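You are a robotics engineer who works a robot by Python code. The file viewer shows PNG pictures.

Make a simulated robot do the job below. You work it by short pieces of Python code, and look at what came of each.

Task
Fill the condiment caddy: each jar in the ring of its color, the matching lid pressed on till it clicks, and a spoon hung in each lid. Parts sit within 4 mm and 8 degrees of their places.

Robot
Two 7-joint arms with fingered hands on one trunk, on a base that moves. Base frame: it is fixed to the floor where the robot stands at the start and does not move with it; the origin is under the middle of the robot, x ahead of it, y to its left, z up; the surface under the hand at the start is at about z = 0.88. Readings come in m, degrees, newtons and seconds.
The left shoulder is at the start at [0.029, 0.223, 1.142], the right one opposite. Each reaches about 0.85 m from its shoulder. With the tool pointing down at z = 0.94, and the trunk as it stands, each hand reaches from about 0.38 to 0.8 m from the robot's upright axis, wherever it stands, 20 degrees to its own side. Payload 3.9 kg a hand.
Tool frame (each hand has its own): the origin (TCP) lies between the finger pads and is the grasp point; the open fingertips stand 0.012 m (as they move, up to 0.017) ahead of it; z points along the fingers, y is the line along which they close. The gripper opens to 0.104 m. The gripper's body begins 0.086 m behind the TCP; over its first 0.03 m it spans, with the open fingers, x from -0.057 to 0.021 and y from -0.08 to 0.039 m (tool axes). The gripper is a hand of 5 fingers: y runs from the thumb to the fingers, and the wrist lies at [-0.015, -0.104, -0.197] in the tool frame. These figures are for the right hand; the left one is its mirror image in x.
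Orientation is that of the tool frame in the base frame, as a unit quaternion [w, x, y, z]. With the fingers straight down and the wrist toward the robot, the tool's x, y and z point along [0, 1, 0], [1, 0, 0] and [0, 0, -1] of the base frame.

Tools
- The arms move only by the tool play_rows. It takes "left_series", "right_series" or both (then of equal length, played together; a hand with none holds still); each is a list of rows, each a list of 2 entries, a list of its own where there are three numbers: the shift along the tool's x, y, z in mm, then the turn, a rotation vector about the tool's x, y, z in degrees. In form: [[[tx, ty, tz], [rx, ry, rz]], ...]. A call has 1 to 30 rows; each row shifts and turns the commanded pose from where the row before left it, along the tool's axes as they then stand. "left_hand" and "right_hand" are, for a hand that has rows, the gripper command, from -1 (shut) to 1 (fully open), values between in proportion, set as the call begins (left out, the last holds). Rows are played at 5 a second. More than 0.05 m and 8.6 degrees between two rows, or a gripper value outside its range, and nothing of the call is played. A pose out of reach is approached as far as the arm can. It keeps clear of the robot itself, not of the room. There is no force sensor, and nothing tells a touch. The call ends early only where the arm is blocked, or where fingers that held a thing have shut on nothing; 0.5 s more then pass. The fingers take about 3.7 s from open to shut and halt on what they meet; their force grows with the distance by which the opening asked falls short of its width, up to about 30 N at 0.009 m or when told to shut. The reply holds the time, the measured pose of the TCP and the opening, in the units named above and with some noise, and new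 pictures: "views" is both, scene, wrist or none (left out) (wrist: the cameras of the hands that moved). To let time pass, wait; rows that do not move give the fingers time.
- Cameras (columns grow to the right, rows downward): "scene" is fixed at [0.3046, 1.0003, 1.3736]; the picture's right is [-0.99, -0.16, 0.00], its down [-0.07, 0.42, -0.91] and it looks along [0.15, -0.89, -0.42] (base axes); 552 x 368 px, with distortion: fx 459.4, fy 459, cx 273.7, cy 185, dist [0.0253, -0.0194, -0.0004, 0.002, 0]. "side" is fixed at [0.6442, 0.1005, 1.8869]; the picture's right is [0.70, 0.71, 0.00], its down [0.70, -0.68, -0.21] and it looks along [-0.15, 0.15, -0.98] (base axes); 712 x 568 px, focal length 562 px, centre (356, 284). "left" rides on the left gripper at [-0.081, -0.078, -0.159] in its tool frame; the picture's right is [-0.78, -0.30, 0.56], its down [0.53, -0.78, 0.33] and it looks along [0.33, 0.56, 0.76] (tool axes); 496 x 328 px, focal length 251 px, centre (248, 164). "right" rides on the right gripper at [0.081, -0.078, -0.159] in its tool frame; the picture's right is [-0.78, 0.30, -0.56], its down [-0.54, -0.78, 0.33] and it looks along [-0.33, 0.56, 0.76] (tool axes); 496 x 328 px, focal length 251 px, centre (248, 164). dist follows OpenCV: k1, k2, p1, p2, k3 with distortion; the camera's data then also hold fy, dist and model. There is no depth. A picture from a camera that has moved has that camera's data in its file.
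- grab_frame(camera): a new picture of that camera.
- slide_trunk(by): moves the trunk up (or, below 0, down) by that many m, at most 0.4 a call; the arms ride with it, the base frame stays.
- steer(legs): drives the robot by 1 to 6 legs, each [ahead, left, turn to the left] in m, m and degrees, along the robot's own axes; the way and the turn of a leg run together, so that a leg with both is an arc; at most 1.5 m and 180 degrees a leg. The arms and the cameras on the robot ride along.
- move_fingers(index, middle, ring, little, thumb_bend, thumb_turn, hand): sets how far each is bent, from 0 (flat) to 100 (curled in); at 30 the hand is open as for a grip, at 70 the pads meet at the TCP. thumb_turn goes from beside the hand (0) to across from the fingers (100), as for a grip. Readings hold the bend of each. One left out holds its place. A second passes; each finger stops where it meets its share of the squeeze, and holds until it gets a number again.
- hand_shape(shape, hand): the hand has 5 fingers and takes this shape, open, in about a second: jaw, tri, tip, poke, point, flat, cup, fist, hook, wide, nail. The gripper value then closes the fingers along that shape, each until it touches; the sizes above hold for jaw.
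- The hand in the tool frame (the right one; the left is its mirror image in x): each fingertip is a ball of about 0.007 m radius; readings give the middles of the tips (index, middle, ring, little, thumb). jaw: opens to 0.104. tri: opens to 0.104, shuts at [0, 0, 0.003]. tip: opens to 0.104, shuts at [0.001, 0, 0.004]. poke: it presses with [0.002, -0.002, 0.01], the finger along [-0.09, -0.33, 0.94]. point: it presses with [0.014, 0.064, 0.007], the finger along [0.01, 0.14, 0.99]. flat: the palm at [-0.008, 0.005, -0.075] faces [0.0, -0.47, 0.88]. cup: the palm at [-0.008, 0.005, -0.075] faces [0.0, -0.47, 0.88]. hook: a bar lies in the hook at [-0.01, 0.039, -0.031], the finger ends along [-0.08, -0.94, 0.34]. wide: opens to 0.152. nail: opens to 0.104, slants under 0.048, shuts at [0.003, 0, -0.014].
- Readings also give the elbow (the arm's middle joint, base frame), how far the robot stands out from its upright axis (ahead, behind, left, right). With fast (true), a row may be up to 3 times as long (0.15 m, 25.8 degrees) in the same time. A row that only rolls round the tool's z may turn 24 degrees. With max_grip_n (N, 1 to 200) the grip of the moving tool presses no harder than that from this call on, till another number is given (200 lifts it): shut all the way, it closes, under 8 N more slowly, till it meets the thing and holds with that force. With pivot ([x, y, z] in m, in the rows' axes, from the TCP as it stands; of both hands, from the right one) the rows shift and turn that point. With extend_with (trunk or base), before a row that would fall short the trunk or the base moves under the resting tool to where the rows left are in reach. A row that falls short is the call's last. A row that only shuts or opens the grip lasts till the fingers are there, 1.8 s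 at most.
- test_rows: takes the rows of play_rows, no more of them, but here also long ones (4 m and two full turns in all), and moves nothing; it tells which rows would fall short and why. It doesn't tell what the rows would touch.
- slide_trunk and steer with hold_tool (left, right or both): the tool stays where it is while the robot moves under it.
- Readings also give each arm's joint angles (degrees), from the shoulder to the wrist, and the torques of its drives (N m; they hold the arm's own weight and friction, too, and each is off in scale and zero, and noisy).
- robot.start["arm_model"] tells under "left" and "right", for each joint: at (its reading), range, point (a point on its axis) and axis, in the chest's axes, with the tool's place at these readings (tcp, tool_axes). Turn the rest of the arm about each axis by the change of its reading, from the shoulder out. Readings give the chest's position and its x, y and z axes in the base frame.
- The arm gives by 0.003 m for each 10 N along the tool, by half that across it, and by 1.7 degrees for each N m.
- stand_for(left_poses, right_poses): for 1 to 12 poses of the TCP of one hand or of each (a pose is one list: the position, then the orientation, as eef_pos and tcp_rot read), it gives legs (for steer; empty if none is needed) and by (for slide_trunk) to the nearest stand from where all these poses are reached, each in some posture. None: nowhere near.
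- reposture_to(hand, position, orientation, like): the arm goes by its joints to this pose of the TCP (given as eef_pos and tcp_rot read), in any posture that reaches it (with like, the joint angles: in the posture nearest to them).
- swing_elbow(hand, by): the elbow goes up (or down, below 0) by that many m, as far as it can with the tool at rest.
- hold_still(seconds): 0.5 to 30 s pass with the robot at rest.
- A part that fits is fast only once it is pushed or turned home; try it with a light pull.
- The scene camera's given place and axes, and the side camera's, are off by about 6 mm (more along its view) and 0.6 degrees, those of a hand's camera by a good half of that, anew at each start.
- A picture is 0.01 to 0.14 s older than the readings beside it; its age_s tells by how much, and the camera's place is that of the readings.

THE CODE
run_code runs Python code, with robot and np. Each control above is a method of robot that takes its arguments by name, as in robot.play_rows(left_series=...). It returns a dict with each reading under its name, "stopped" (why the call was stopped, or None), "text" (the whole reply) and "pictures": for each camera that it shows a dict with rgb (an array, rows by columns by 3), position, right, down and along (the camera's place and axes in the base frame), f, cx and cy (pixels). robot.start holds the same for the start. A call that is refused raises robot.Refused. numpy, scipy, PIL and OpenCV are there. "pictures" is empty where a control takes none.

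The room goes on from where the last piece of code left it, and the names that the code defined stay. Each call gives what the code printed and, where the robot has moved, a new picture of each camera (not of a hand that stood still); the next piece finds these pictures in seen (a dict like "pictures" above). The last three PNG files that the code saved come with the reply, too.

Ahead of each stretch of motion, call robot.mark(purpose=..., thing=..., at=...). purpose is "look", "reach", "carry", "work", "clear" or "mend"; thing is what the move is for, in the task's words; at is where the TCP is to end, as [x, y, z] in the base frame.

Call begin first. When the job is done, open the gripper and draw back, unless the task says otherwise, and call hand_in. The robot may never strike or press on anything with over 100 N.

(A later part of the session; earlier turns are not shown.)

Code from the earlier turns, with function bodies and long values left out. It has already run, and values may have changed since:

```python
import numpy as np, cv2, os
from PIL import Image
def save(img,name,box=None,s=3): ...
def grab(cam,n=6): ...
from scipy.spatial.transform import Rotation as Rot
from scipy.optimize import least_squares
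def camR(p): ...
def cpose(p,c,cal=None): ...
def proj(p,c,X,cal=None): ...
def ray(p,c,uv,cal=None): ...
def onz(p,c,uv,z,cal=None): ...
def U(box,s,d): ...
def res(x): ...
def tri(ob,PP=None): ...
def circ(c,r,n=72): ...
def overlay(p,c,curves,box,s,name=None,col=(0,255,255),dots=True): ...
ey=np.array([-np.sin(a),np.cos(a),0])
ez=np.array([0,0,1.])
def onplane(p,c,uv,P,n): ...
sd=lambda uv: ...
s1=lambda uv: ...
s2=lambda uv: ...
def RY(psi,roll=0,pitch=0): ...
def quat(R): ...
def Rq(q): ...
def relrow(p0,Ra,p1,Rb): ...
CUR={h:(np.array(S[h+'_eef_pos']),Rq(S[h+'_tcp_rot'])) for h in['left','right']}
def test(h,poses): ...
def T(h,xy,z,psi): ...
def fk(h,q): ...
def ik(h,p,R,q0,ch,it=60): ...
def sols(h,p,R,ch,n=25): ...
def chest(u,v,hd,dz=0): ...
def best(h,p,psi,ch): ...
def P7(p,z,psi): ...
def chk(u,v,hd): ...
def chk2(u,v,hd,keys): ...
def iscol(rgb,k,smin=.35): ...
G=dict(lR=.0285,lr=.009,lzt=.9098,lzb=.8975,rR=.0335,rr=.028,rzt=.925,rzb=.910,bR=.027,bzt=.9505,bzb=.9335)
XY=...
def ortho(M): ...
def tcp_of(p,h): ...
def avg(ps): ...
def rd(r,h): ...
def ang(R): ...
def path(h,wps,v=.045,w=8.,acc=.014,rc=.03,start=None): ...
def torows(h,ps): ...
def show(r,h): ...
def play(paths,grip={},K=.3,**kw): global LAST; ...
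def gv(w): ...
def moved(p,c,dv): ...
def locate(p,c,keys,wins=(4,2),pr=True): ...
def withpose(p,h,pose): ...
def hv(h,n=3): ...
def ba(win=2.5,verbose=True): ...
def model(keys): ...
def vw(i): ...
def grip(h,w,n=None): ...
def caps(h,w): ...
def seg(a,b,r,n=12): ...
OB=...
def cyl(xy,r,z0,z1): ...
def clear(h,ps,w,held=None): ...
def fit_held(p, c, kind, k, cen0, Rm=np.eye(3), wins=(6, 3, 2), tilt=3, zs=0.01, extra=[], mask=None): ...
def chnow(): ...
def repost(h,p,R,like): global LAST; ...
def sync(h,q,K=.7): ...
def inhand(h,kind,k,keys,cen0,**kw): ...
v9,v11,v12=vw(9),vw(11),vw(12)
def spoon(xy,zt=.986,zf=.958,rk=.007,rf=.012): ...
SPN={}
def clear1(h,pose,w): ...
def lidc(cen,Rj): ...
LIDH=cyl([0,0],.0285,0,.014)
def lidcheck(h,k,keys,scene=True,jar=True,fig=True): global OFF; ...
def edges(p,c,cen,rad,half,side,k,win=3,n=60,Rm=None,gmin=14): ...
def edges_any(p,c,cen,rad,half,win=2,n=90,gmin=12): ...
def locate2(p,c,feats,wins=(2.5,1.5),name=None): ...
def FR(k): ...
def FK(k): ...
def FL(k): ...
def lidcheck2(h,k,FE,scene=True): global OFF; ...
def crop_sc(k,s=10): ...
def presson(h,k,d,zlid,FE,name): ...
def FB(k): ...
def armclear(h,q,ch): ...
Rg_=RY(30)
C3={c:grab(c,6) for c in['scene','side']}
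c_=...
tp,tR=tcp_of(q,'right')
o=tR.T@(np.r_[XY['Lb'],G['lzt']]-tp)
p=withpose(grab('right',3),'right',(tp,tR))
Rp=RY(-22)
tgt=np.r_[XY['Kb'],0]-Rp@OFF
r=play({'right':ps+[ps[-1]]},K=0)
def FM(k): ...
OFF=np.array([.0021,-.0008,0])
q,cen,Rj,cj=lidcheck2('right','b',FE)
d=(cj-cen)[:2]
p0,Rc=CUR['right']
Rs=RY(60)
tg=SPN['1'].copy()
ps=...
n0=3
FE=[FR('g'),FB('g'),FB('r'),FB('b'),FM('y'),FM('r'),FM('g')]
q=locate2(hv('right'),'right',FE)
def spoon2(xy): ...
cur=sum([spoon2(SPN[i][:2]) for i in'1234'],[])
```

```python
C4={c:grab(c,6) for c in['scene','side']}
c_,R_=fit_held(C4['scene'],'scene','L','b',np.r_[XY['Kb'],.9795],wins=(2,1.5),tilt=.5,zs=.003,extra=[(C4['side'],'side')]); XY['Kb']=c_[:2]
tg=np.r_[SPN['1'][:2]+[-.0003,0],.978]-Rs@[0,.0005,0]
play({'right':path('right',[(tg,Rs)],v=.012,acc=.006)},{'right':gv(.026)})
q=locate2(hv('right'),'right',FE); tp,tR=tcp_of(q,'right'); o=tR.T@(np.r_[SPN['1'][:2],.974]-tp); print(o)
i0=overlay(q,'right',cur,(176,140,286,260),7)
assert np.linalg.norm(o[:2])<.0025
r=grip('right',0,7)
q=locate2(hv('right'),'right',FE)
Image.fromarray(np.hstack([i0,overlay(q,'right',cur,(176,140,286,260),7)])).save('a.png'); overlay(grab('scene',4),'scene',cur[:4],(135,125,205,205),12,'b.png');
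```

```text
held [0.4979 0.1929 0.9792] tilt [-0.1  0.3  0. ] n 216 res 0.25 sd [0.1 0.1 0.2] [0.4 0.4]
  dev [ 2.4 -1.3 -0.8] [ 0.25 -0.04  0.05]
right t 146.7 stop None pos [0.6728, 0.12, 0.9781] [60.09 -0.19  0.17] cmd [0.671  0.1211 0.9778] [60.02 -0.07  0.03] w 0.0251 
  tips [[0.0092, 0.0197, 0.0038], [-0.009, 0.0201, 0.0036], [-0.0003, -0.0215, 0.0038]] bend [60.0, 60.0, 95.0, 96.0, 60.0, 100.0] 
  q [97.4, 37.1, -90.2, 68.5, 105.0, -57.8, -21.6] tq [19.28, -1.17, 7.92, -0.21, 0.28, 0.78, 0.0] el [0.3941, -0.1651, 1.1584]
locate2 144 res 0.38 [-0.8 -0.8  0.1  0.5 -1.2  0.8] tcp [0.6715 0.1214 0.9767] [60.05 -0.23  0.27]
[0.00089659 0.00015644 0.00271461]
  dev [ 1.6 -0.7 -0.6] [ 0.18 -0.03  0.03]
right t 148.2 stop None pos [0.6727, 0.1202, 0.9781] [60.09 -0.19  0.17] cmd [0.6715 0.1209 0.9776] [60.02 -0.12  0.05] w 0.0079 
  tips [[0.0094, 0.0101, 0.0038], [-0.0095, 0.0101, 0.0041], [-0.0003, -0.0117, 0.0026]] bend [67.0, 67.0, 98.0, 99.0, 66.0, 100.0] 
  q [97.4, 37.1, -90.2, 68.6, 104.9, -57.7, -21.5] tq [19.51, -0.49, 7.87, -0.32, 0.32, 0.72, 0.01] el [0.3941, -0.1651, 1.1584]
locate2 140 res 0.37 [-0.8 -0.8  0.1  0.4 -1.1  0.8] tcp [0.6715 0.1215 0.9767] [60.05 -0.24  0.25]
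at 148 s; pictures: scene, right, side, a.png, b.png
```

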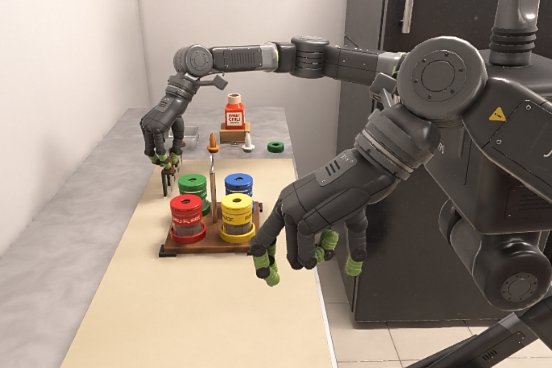

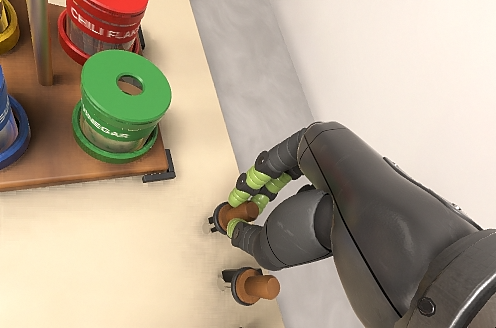

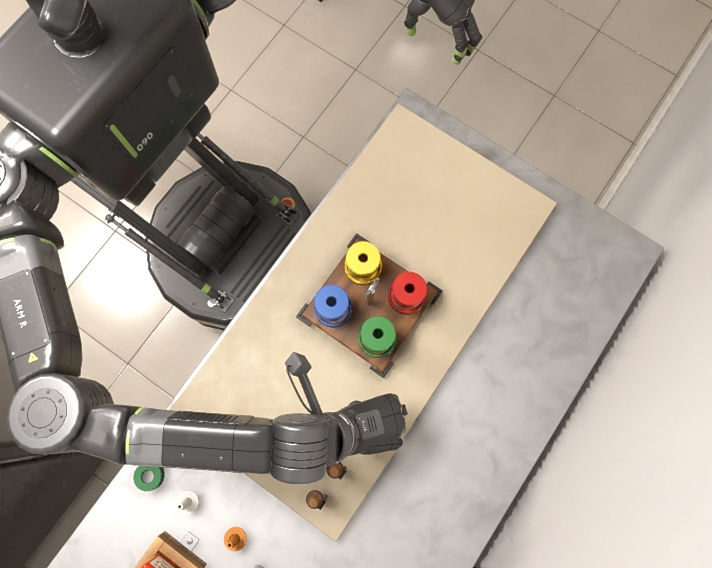

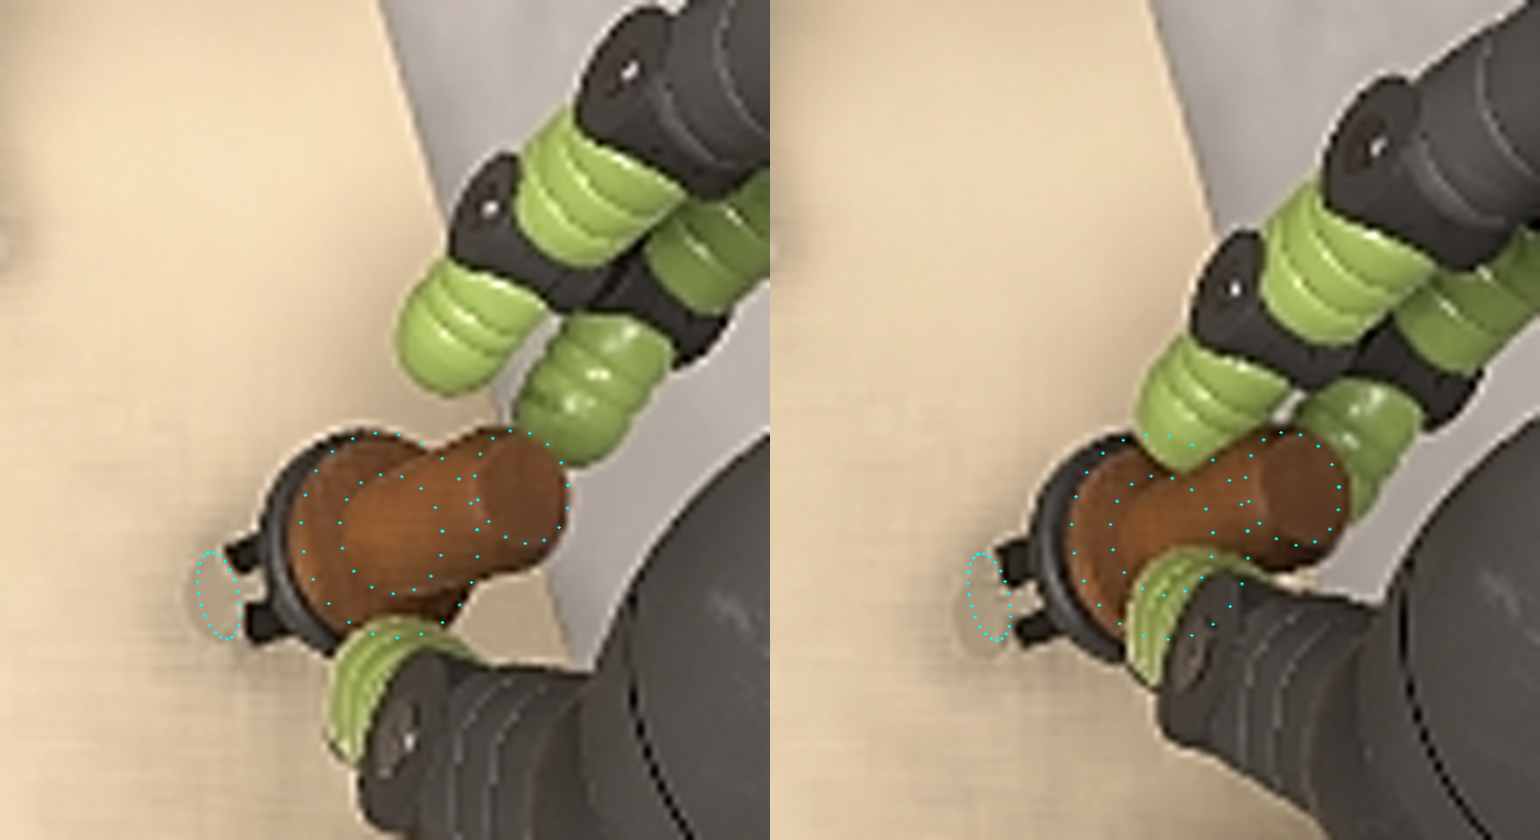

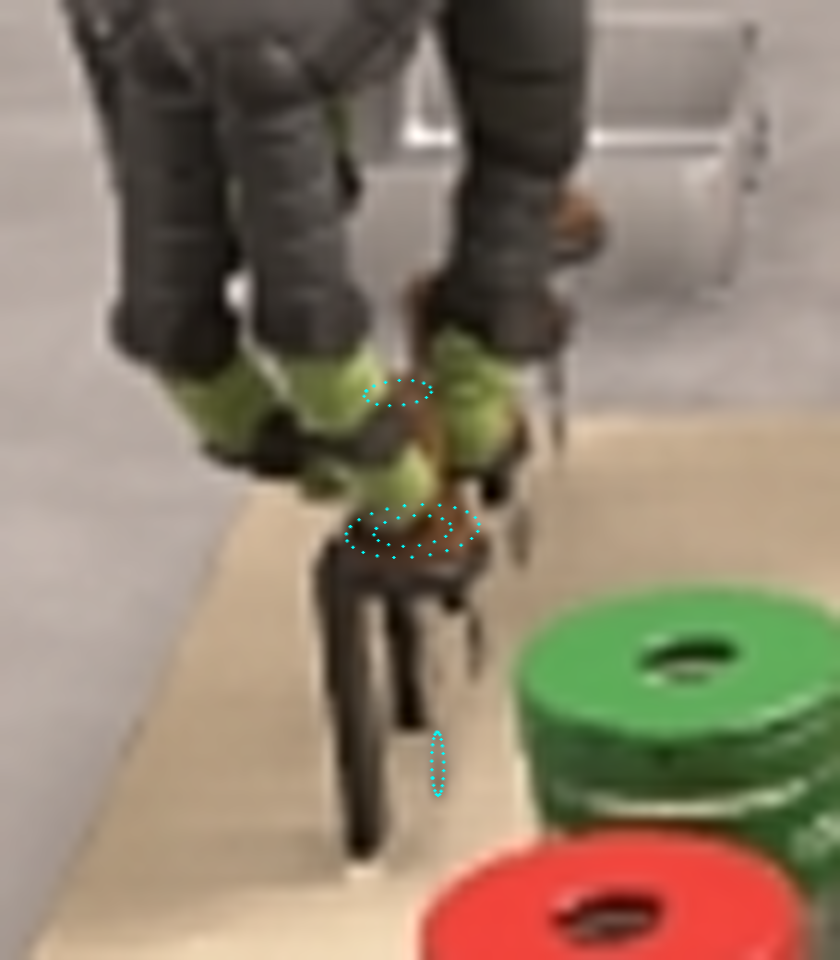

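```python
tp,tR=tcp_of(q,'right'); ZP=tp[2]
BOWL=tR.T@(np.r_[SPN['1'][:2],.91]-tp); print(BOWL)
OB['s1']=cyl(SPN['1'][:2],.015,.9,.955)
def carry_spoon(k,psi,via):
    global Rp
    Rp=RY(psi); tgt=np.r_[XY['K'+k],.9795+.008+.006]-Rp@BOWL; p0,Rc=CUR['right']
    up=(p0+.062*ez,Rc)
    ps=[(p0+z*ez,Rc) for z in(.004,.012,.022,.032,.042,.052,.064,.08)]
    ps+=path('right',[(p0+.1*ez,Rc)]+via+[([*tgt[:2],1.082],Rp),(tgt,Rp)],v=.04,rc=.02,acc=.012,start=ps[-1])
    sv=dict(OB); [OB.pop(kk) for kk in list(OB) if kk[0]=='s' and np.linalg.norm(SPN[kk[1]][:2]-p0[:2])<.01]
    c=clear('right',ps,.012,seg([0,0,0],[0,0,.069],.007)); OB.update(sv); assert c>.002
    robot.mark(purpose='carry',thing='spoon',at=[*map(float,tgt[:2]),1.001])
    return play({'right':ps+[ps[-1]]},K=0)
def spoonview(k,FE):
    q=locate2(hv('right'),'right',FE); tp,tR=tcp_of(q,'right'); SC=grab('scene',6)
    b=tp+tR@BOWL; print('bowl',b.round(4),'hole-bowl',((XY['K'+k]-b[:2])*1000).round(1))
    t=np.linspace(0,2*np.pi,20)[:,None]; w=tR@Rs.T@ey
    cv=[b+.006*np.cos(t)*w+.008*np.sin(t)*ez,circ([*XY['K'+k],.9795],.0085,24)]
    u,v=proj(q,'right',b)[0]; box=(180,190,260,260); print('px in crop',(u-180)*10,(v-190)*10)
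    Image.fromarray(np.hstack([overlay(q,'right',cv,box,10),overlay(q,'right',[],box,10)])).save('a.png')
    u,v=proj(SC,'scene',b)[0].astype(int); box=(u-25,v-50,u+25,v+20); print('scene box',box,(proj(SC,'scene',b)[0]-box[:2])*12)
    Image.fromarray(np.hstack([overlay(SC,'scene',cv,box,12),overlay(SC,'scene',[],box,12)])).save('b.png')
    return q,SC,b
r=carry_spoon('r',100,[([.615,.23,1.085],RY(90))])
FE=[FM(k) for k in'rgby']+[FB(k) for k in'ry']
q,SC,b=spoonview('r',FE)
```

```text
[ 0.00048466 -0.0002432   0.06667319]
clear right {'post': 0.039, 's2': 0.02, 'Jg': 0.029, 'Jr': 0.019}
  dev [-0.7  1.8  2. ] [-0.1   0.1  -0.04]
right t 152.7 stop None pos [0.5728, 0.3031, 1.0629] [99.98  0.1   0.12] cmd [0.572  0.302  1.0602] [100.   0.   0.] w 0.0077 
  tips [[0.0078, 0.0084, 0.0035], [-0.0095, 0.0101, 0.0041], [-0.0003, -0.0117, 0.0026]] bend [67.0, 67.0, 100.0, 100.0, 66.0, 100.0] 
  q [101.4, 12.0, -81.0, 55.4, 116.5, -76.8, -45.5] tq [20.42, 0.19, 6.95, 0.01, 0.61, 0.52, 0.02] el [0.4135, -0.0282, 1.1924]
locate2 219 res 0.39 [-0.5 -0.5  1.   0.2 -0.7 -0.5] tcp [0.5706 0.3044 1.0612] [100.04   0.13   0.15]
bowl [0.57   0.3039 0.9945] hole-bowl [ 1.6 -2.3]
px in crop 272.78062195300663 352.67828364779035
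scene box (np.int64(160), np.int64(145), np.int64(210), np.int64(215)) [306.18114093 600.74403011]
at 153 s; pictures: scene, right, side, a.png, b.png
```

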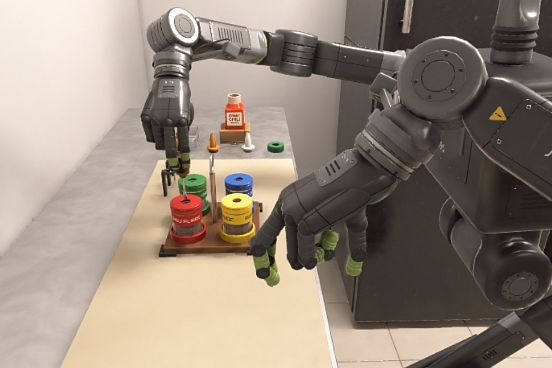

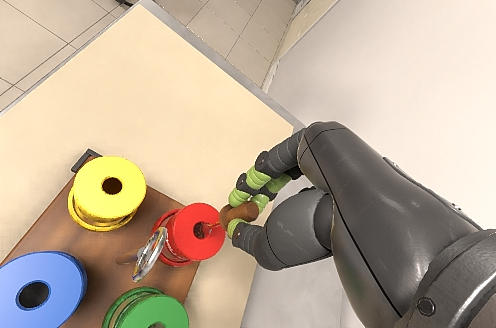

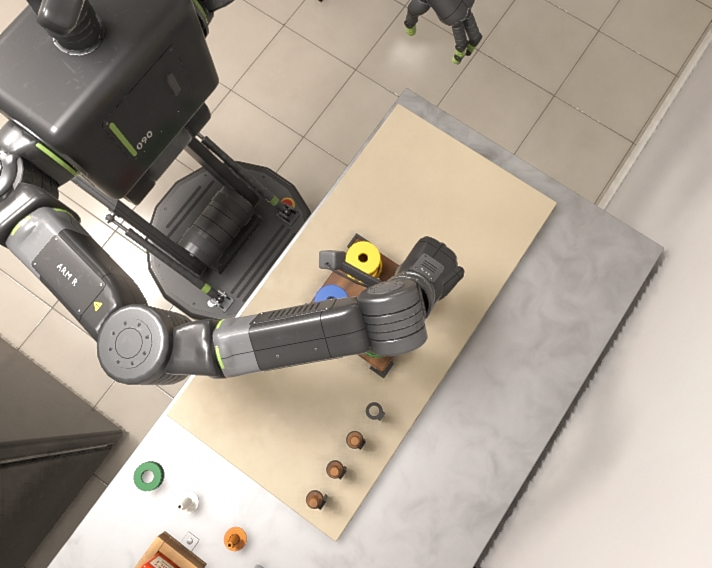

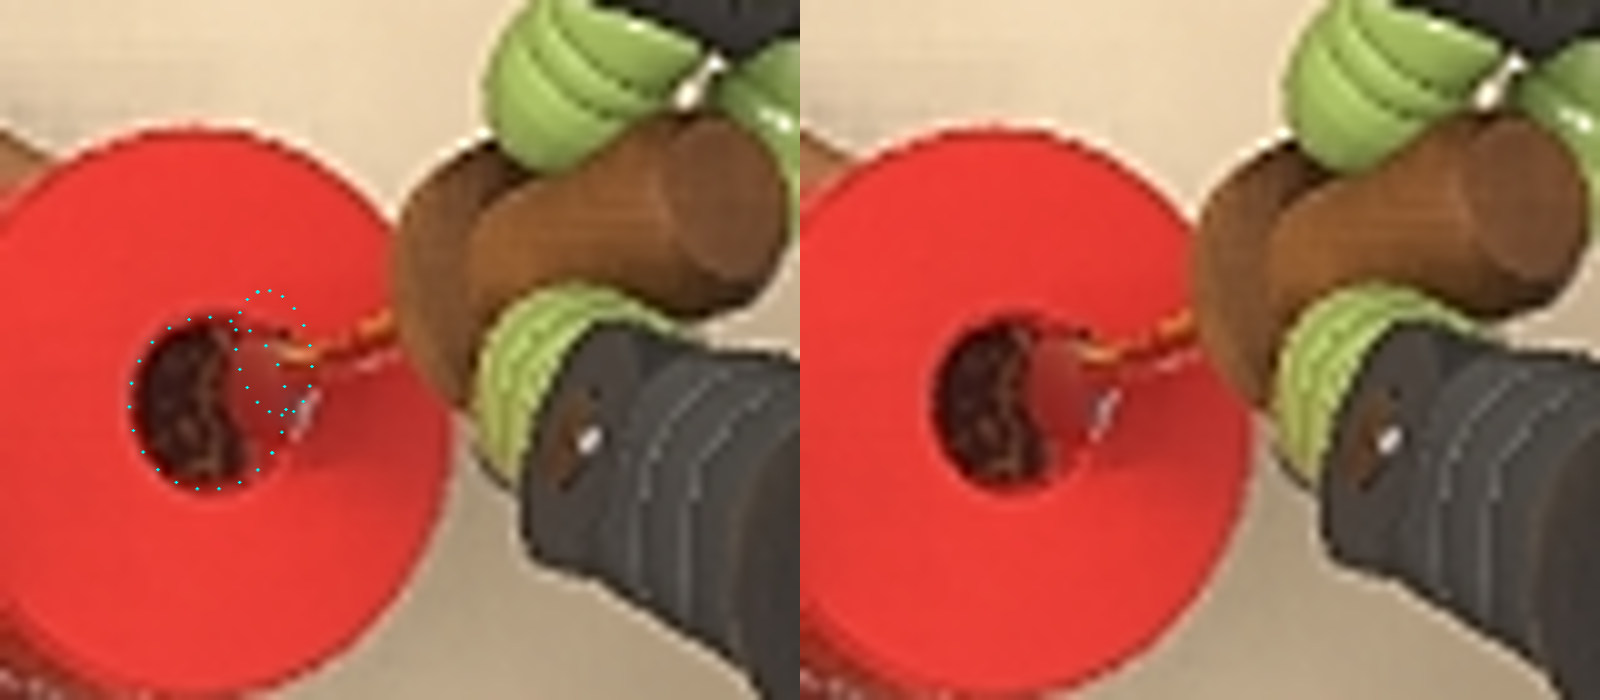

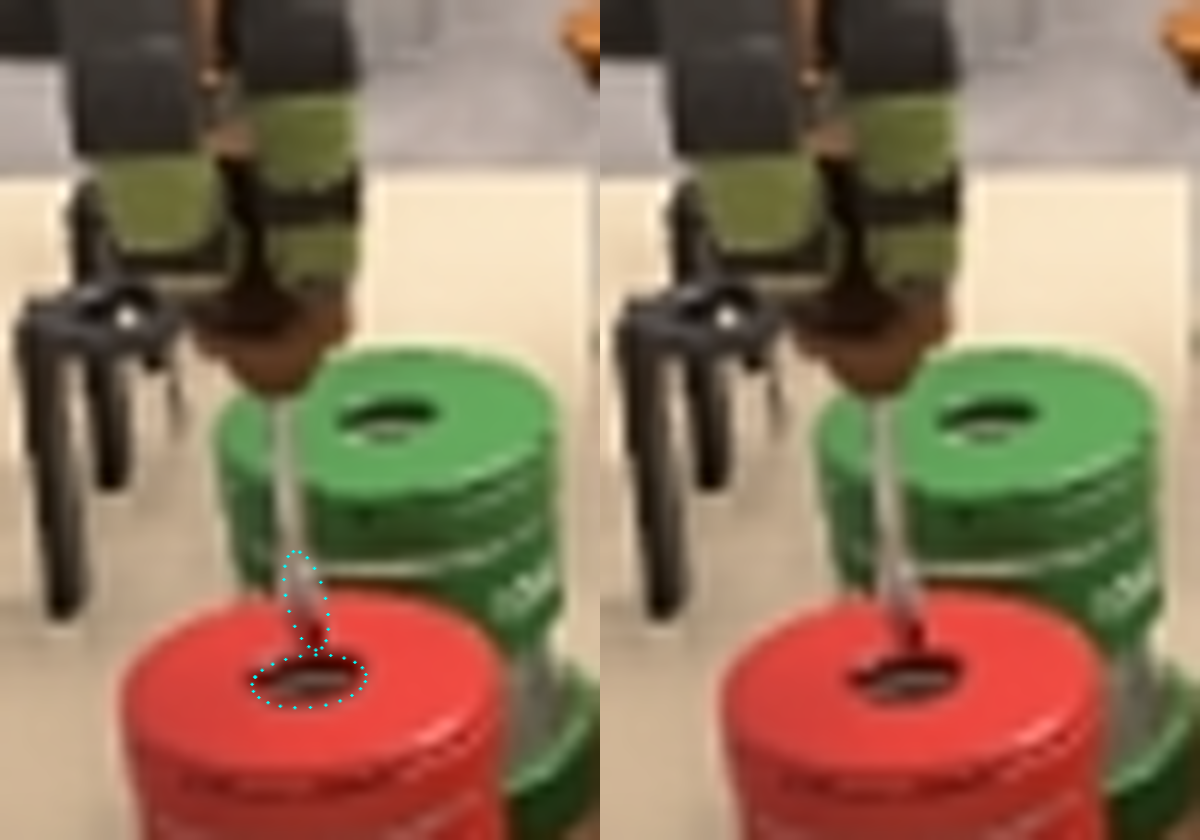

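```python
def bowlfix(q,SC,b,uvh,uvs=None,box=None):
    uh=(180+(uvh[0]+.5)/10,190+(uvh[1]+.5)/10); X=onz(q,'right',uh,b[2]); print('hand only',X.round(4))
    if uvs is not None:
        us=(box[0]+(uvs[0]+.5)/12,box[1]+(uvs[1]+.5)/12)
        so=least_squares(lambda x:np.r_[(proj(q,'right',x)[0]-uh)/.7,(proj(SC,'scene',x)[0]-us)/[.4,1.],(x[2]-b[2])/.001],b); X=so.x; print('both',X.round(4),so.fun.round(1))
    return X
X=bowlfix(q,SC,b,(266,388),(307,605),(160,145)); print('hole-bowl',((XY['Kr']-X[:2])*1000).round(1))
tp,tR=tcp_of(q,'right'); top=onz(q,'right',(180+72.3,190+19.7),b[2]+.0755); print('top',top.round(4),'tilt',np.degrees((top-X)[:2]/.0755))
```

```text
hand only [0.5715 0.3008 0.9945]
both [0.5712 0.3009 0.9941] [-0.4 -0.3 -0.5 -1.  -0.4]
hole-bowl [0.4 0.7]
top [0.5709 0.3053 1.07  ] tilt [-0.27116154  3.3145883 ]
at 153 s; pictures: none, as the robot has not moved
```

```python
def right_spoon(k,q,X,top,dz=.006,fr=.85,gain=1):
    global BOWL,AX
    tp,tR=tcp_of(q,'right'); BOWL=tR.T@(X-tp); ax=(top-X)/np.linalg.norm(top-X); AX=tR.T@ax
    dR=Rot.from_rotvec(fr*np.cross(ax,ez)).as_matrix(); Rn=dR@tR
    p0,Rc=CUR['right']; CUR['right']=(p0+.6*(tp-p0),tR)
    pn=np.r_[XY['K'+k],X[2]-dz]-Rn@BOWL
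    return play({'right':path('right',[(pn,Rn)],v=.005,w=2,acc=.004)},K=0)
right_spoon('r',q,X,top)
q,SC,b=spoonview('r',FE)
```

```text
dev [-0.3 -0.2 -0.5] [-0.04 -0.14 -0.13]
right t 153.6 stop None pos [0.5708, 0.3011, 1.0549] [99.99 -2.63 -0.23] cmd [0.5712 0.3019 1.0553] [100.05  -2.67  -0.11] w 0.0077 
  tips [[0.0078, 0.0084, 0.0035], [-0.0095, 0.0101, 0.0041], [-0.0003, -0.0117, 0.0026]] bend [67.0, 67.0, 100.0, 100.0, 66.0, 100.0] 
  q [99.5, 14.3, -79.8, 58.4, 116.7, -74.3, -45.8] tq [20.6, 0.25, 7.43, 0.56, 0.73, 0.62, -0.04] el [0.4154, -0.0365, 1.1791]
locate2 202 res 0.48 [-0.2 -0.5  0.3  0.3 -0.6 -0. ] tcp [0.5703 0.3021 1.0546] [99.96 -2.6  -0.19]
bowl [0.5707 0.3018 0.9874] hole-bowl [ 0.9 -0.1]
px in crop 263.7558385325667 386.50058667079804
scene box (np.int64(160), np.int64(147), np.int64(210), np.int64(217)) [310.27715344 611.55437949]
at 154 s; pictures: scene, right, side, a.png, b.png
```

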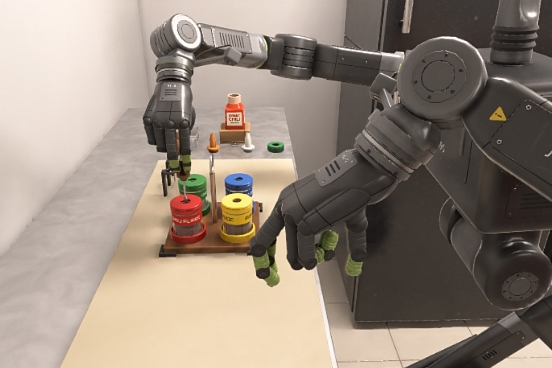

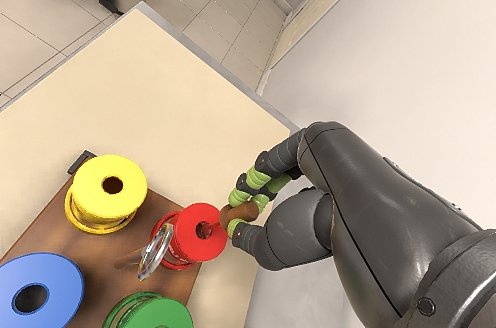

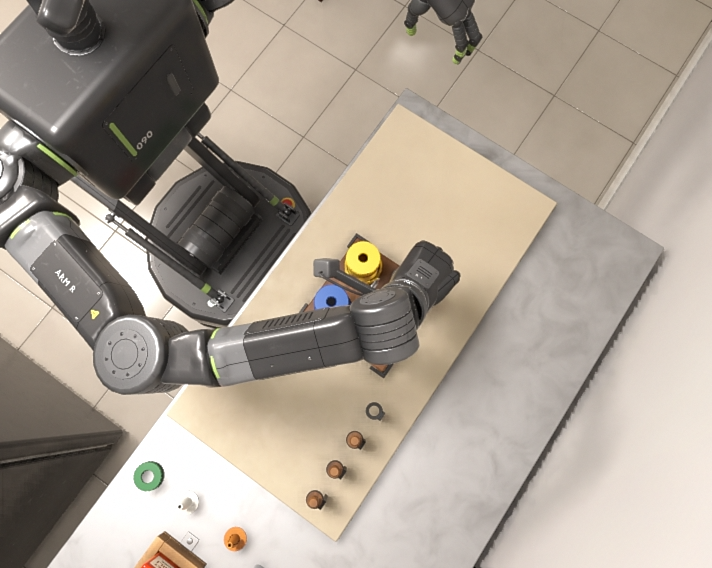

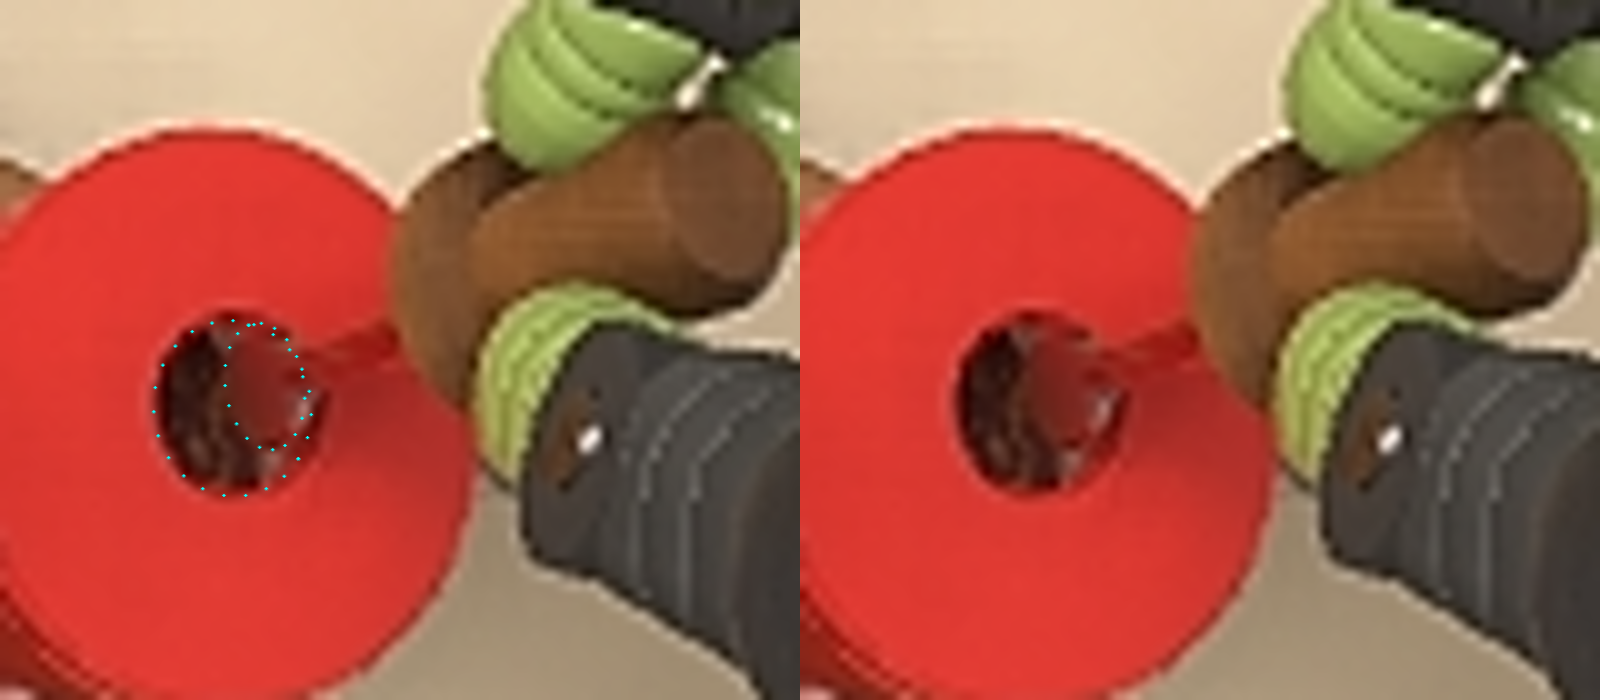

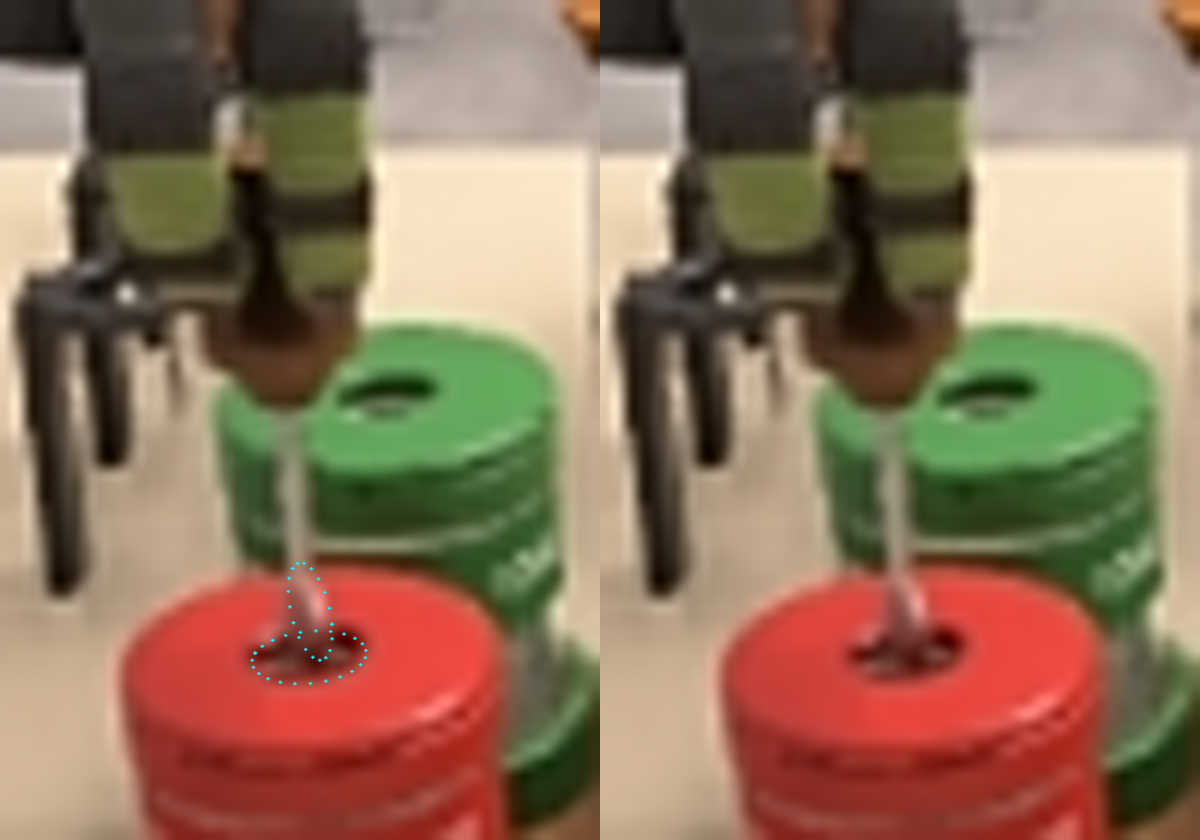

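```python
def insert(k,b,FE):
    p0,Rc=CUR['right']; d=np.r_[.6*(XY['K'+k]-b[:2]),0]; T=b[2]+.045-.9795
    ps=[(p0+d-z*ez,Rc) for z in(.002,.006,.012,.02,.03,.039,T-.007,T-.003,T)]
    sv=OB.pop('J'+k); c=clear('right',ps,.03); OB['J'+k]=sv; assert c>.004
    play({'right':ps},K=0)
    q=locate2(hv('right'),'right',FE); sync('right',q,.7); SC=grab('scene',5); u,v=proj(SC,'scene',np.r_[XY['K'+k],.98])[0].astype(int)
    Image.fromarray(np.hstack([overlay(q,'right',[],(170,160,280,280),7),overlay(SC,'scene',[],(u-25,v-35,u+25,v+35),12)])).save('a.png')
    return q
q=insert('r',b,FE)
```

```text
clear right {'post': 0.026, 'Jg': 0.037}
  dev [-0.2 -0.4  0.4] [ 0.07 -0.2  -0.11]
right t 155.9 stop None pos [0.5722, 0.3006, 1.0036] [99.99 -2.73 -0.35] cmd [0.5718 0.3018 1.0023] [100.05  -2.67  -0.11] w 0.0068 
  tips [[0.009, 0.0094, 0.0046], [-0.009, 0.0093, 0.0033], [-0.0003, -0.0117, 0.0026]] bend [68.0, 68.0, 100.0, 100.0, 67.0, 100.0] 
  q [95.8, 15.6, -82.6, 61.2, 116.0, -69.4, -47.3] tq [18.87, -0.6, 6.91, 0.19, 0.67, 0.37, -0.03] el [0.4191, -0.0483, 1.1548]
locate2 189 res 0.45 [-0.1 -0.8  0.2  0.3 -0.3  0.8] tcp [0.5708 0.302  1.0027] [99.91 -2.74 -0.23]
sync [-1.   0.2  0.4]
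at 156 s; pictures: scene, right, side, a.png
```

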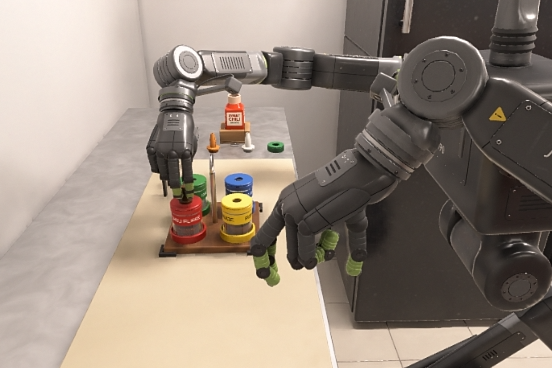

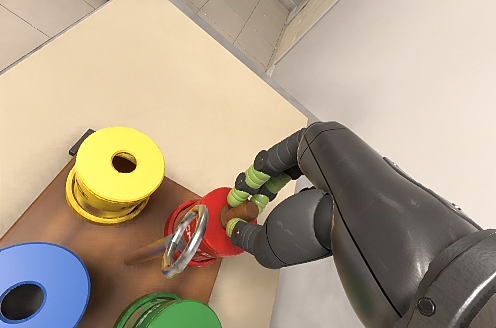

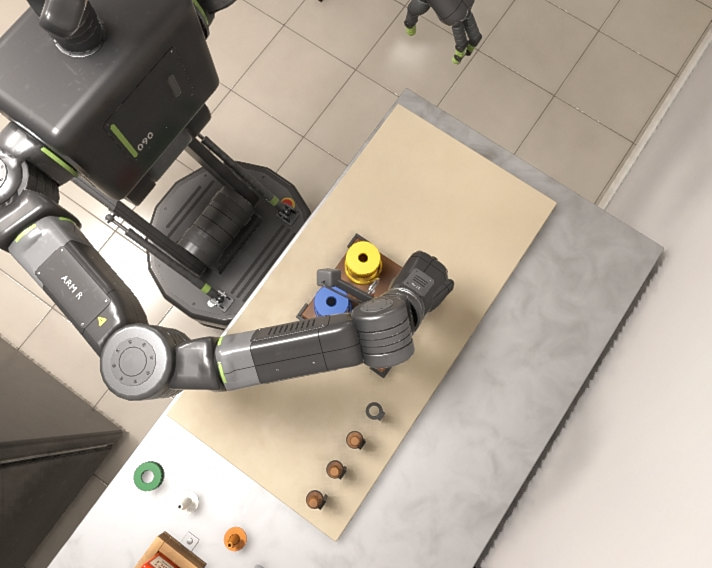

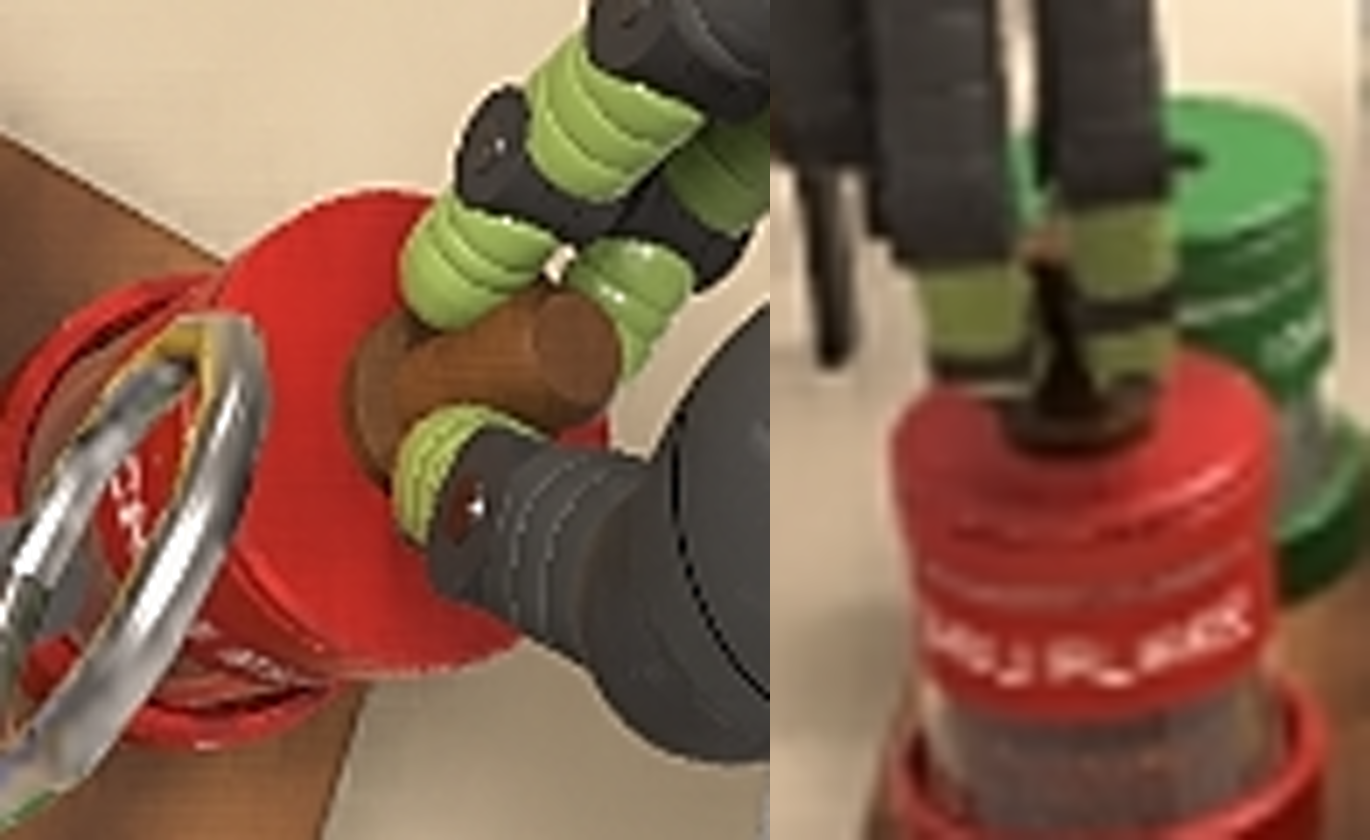

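```python
def next_spoon(k,i):
    global tg
    p0,Rc=CUR['right']
    robot.mark(purpose='clear',thing='spoon',at=list(map(float,p0)))
    play({'right':[(p0-.001*ez,Rc)]*3},{'right':gv(.03)})
    OB['S'+k]=seg([*XY['K'+k],.985],[*XY['K'+k],1.004],.0075)
    tg=np.r_[SPN[i][:2],.978]-Rs@[0,.0,0]
    robot.mark(purpose='reach',thing='spoon',at=list(map(float,tg)))
    via=VIA[k]
    ps=path('right',[(p0+[0,0,.045],Rc)]+via+[([*tg[:2],1.04],Rs),([*tg[:2],1.005],Rs)],rc=.02,acc=.011)
    assert clear('right',ps,.03)>.002
    play({'right':ps},K=.2)
    p=hv('right'); cur=sum([spoon2(SPN[j][:2]) for j in'1234' if j>=i],[])
    overlay(p,'right',cur,(146,130,306,290),6,'a.png')
    SC=grab('scene',6); overlay(SC,'scene',sum([spoon(XY['K'+kk],1.01,.9825) for kk in'rgby' if 'S'+kk in OB],[]),(155,150,275,255),9,'b.png')
    return p
VIA={'r':[([.615,.22,1.05],RY(85))],'g':[],'b':[([.57,.1,1.05],RY(20))],'y':[([.47,.29,1.09],RY(115)),([.55,.18,1.09],RY(90))]}
p=next_spoon('r','2')
sv=OB.pop('Jy')
for psi in(-70,-55,100,110,120,130):
    print(psi,ik('right',[*XY['Ky'],1.002],RY(psi),[100,15,-90,85,110 if psi>0 else 60,-70,-50 if psi>0 else 150],chnow())[:2],end=' '); clear1('right',(np.r_[XY['Ky'],1.001],RY(psi)),.03)
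OB['Jy']=sv
```

```text
dev [ 0.8  0.4 -1.7] [-0.08 -0.09 -0.05]
right t 157.6 stop None pos [0.5703, 0.3021, 1.0004] [99.99 -2.63 -0.23] cmd [0.5713 0.3021 1.0011] [99.97 -2.68 -0.19] w 0.0293 
  tips [[0.0094, 0.0222, 0.0041], [-0.009, 0.0219, 0.0041], [-0.0002, -0.0221, 0.0029]] bend [58.0, 59.0, 95.0, 96.0, 59.0, 100.0] 
  q [95.6, 15.7, -82.6, 61.3, 115.9, -69.2, -47.4] tq [20.71, -0.52, 7.31, 0.34, 0.64, 0.54, 0.01] el [0.419, -0.0492, 1.1556]
clear right {'post': 0.025, 's2': 0.015, 's3': 0.029, 'Jg': 0.037, 'Jr': 0.008, 'Sr': 0.005}
  dev [ 3.1  0.6 -0.2] [ 0.19 -0.25  0.29]
right t 160.4 stop None pos [0.6845, 0.0678, 1.005] [60.34 -0.28 -0.16] cmd [0.6819 0.0679 1.005 ] [60.06 -0.06 -0.02] w 0.0293 
  tips [[0.0094, 0.0222, 0.0041], [-0.009, 0.0219, 0.0041], [-0.0002, -0.0221, 0.0029]] bend [58.0, 59.0, 95.0, 96.0, 59.0, 100.0] 
  q [98.6, 40.9, -87.0, 64.8, 107.6, -63.8, -28.8] tq [19.1, -0.58, 7.55, 0.39, 0.36, 0.76, -0.01] el [0.383, -0.1895, 1.1632]
-70 (array([ 111.58592288,   -7.55754789, -103.58729043,   70.45696051,
         95.69651648, -115.        ,  152.19299568]), np.float64(0.00019663854444879547)) clear right {'post': 0.014, 'Jb': 0.035}
-55 (array([ 109.47091812,   -3.64554854,  -98.86848563,   79.11279859,
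         85.72697375, -114.10843041,  142.52344028]), np.float64(4.754019688610073e-05)) clear right {'post': 0.005, 'Jb': 0.034}
100 (array([ 99.63218131,  25.06478082, -88.03456934,  88.69058607,
       112.4075099 , -61.56808399, -29.33976956]), np.float64(4.748297012144934e-05)) clear right {'post': 0.008, 'Jb': 0.036}
110 (array([ 97.99575002,  22.71081152, -85.8973236 ,  83.43568703,
       117.14408323, -67.57829969, -42.04958137]), np.float64(0.0001939790374478322)) clear right {'post': 0.015, 'Jb': 0.036}
120 (array([ 97.09952405,  19.86766523, -84.6273589 ,  77.96341093,
       120.88433621, -74.00187631, -53.55227472]), np.float64(1.8735846570535227e-05)) clear right {'post': 0.017, 'Jb': 0.037}
130 (array([ 96.77752137,  16.61207389, -84.08640802,  72.23258824,
       123.79207582, -80.72262432, -64.28281992]), np.float64(7.281782253556444e-05)) clear right {'post': 0.012, 'Jb': 0.039}
at 160 s; pictures: scene, right, side, a.png, b.png
```

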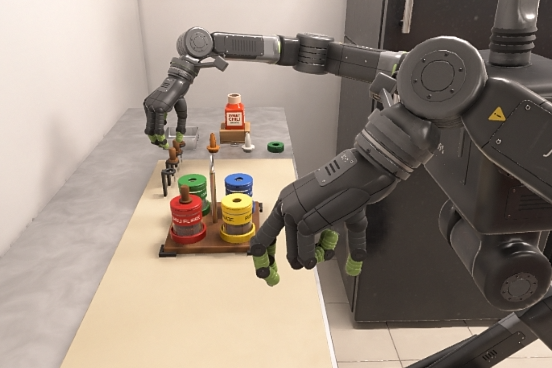

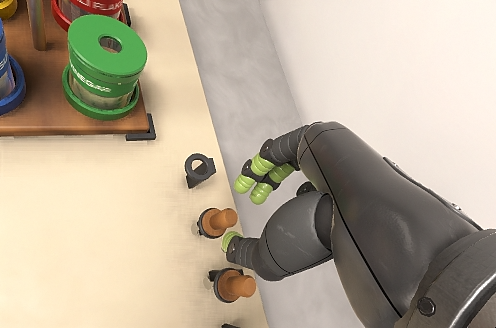

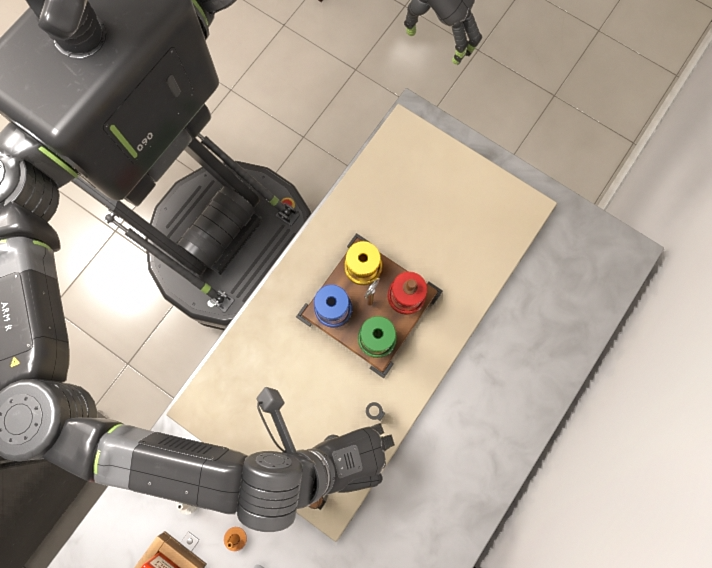

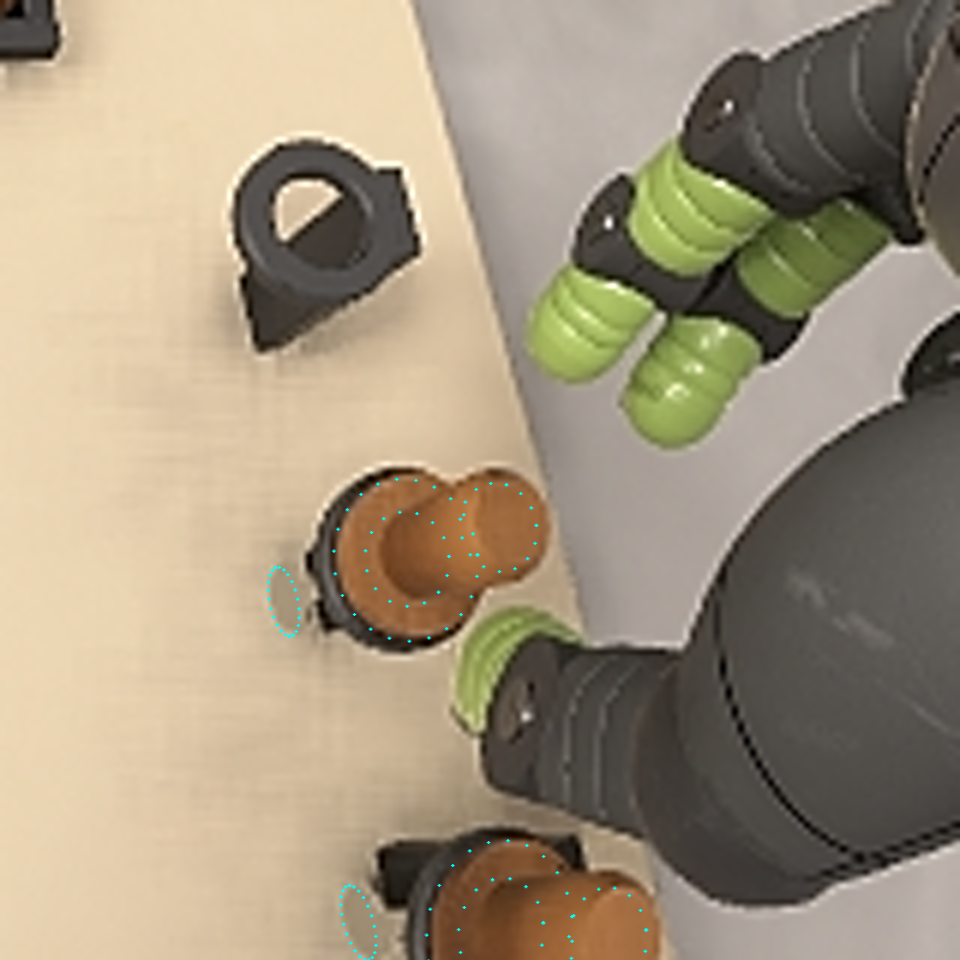

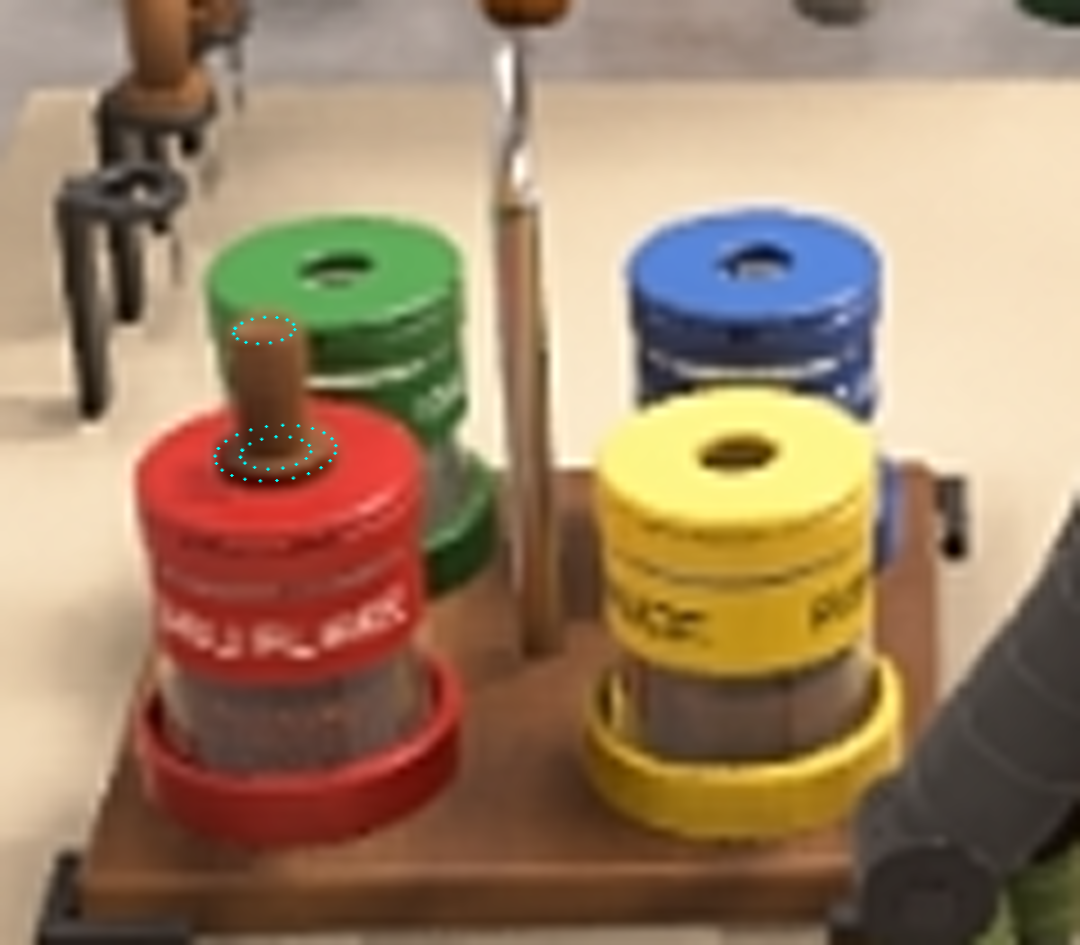

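```python
def FS(i): return [(np.r_[SPN[i][:2],.958],.0125,-1),(np.r_[SPN[i][:2],.9845],.007,-1)]
def pick_spoon(i,p):
    global BOWL
    sync('right',p,.7)
    play({'right':path('right',[(tg,Rs)],v=.012,acc=.006)},{'right':gv(.026)})
    q=locate2(hv('right'),'right',FS(i),wins=(3,1.5)); tp,tR=tcp_of(q,'right'); o=tR.T@(np.r_[SPN[i][:2],.974]-tp); print('knob in tool',o.round(4))
    cur=spoon2(SPN[i][:2]); i0=overlay(q,'right',cur,(176,140,286,260),7); Image.fromarray(i0).save('c.png')
    assert np.linalg.norm(o[:2])<.0022
    r=grip('right',0,7); assert .004<r['right_grip_width']<.016
    q2=withpose(grab('right',3),'right',(tp,tR)); Image.fromarray(np.hstack([i0,overlay(q2,'right',cur,(176,140,286,260),7)])).save('c.png')
    BOWL=tR.T@(np.r_[SPN[i][:2],.91]-tp); OB['s'+i]=cyl(SPN[i][:2],.015,.9,.955)
pick_spoon('2',p)
r=carry_spoon('y',116,[([.5,.16,1.085],RY(95)),([.468,.255,1.085],RY(112))])
FE=[FM(k) for k in'by']+[FB('y'),FR('y'),FR('b')]
q,SC,b=spoonview('y',FE)
```

```text
sync [ 2.5  0.5 -0.2]
  dev [-2.4 -2.7  0.6] [-0.02 -0.08 -0.27]
right t 161.8 stop None pos [0.6786, 0.0649, 0.9792] [59.87 -0.03 -0.11] cmd [0.6805 0.067  0.9782] [59.92 -0.01 -0.02] w 0.0257 
  tips [[0.0084, 0.0202, 0.0041], [-0.0091, 0.0188, 0.0038], [0.0007, -0.0214, 0.0035]] bend [60.0, 60.0, 95.0, 96.0, 60.0, 100.0] 
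  q [97.0, 42.0, -89.1, 67.0, 107.6, -60.3, -28.2] tq [18.65, -0.82, 8.07, -0.25, 0.43, 0.63, -0.03] el [0.3785, -0.1932, 1.1563]
locate2 82 res 0.43 [-0.2 -1.1  0.2  0.3 -0.1 -0. ] tcp [0.6787 0.0663 0.9786] [59.76 -0.04 -0.06]
knob in tool [-0.0014  0.0026  0.0046]
Traceback (most recent call last):
  File "code70", line 12, in <module>
    pick_spoon('2',p)
    ~~~~~~~~~~^^^^^^^
  File "code70", line 8, in pick_spoon
    assert np.linalg.norm(o[:2])<.0022
           ^^^^^^^^^^^^^^^^^^^^^^^^^^^
AssertionError
at 162 s; pictures: scene, right, side, c.png
```

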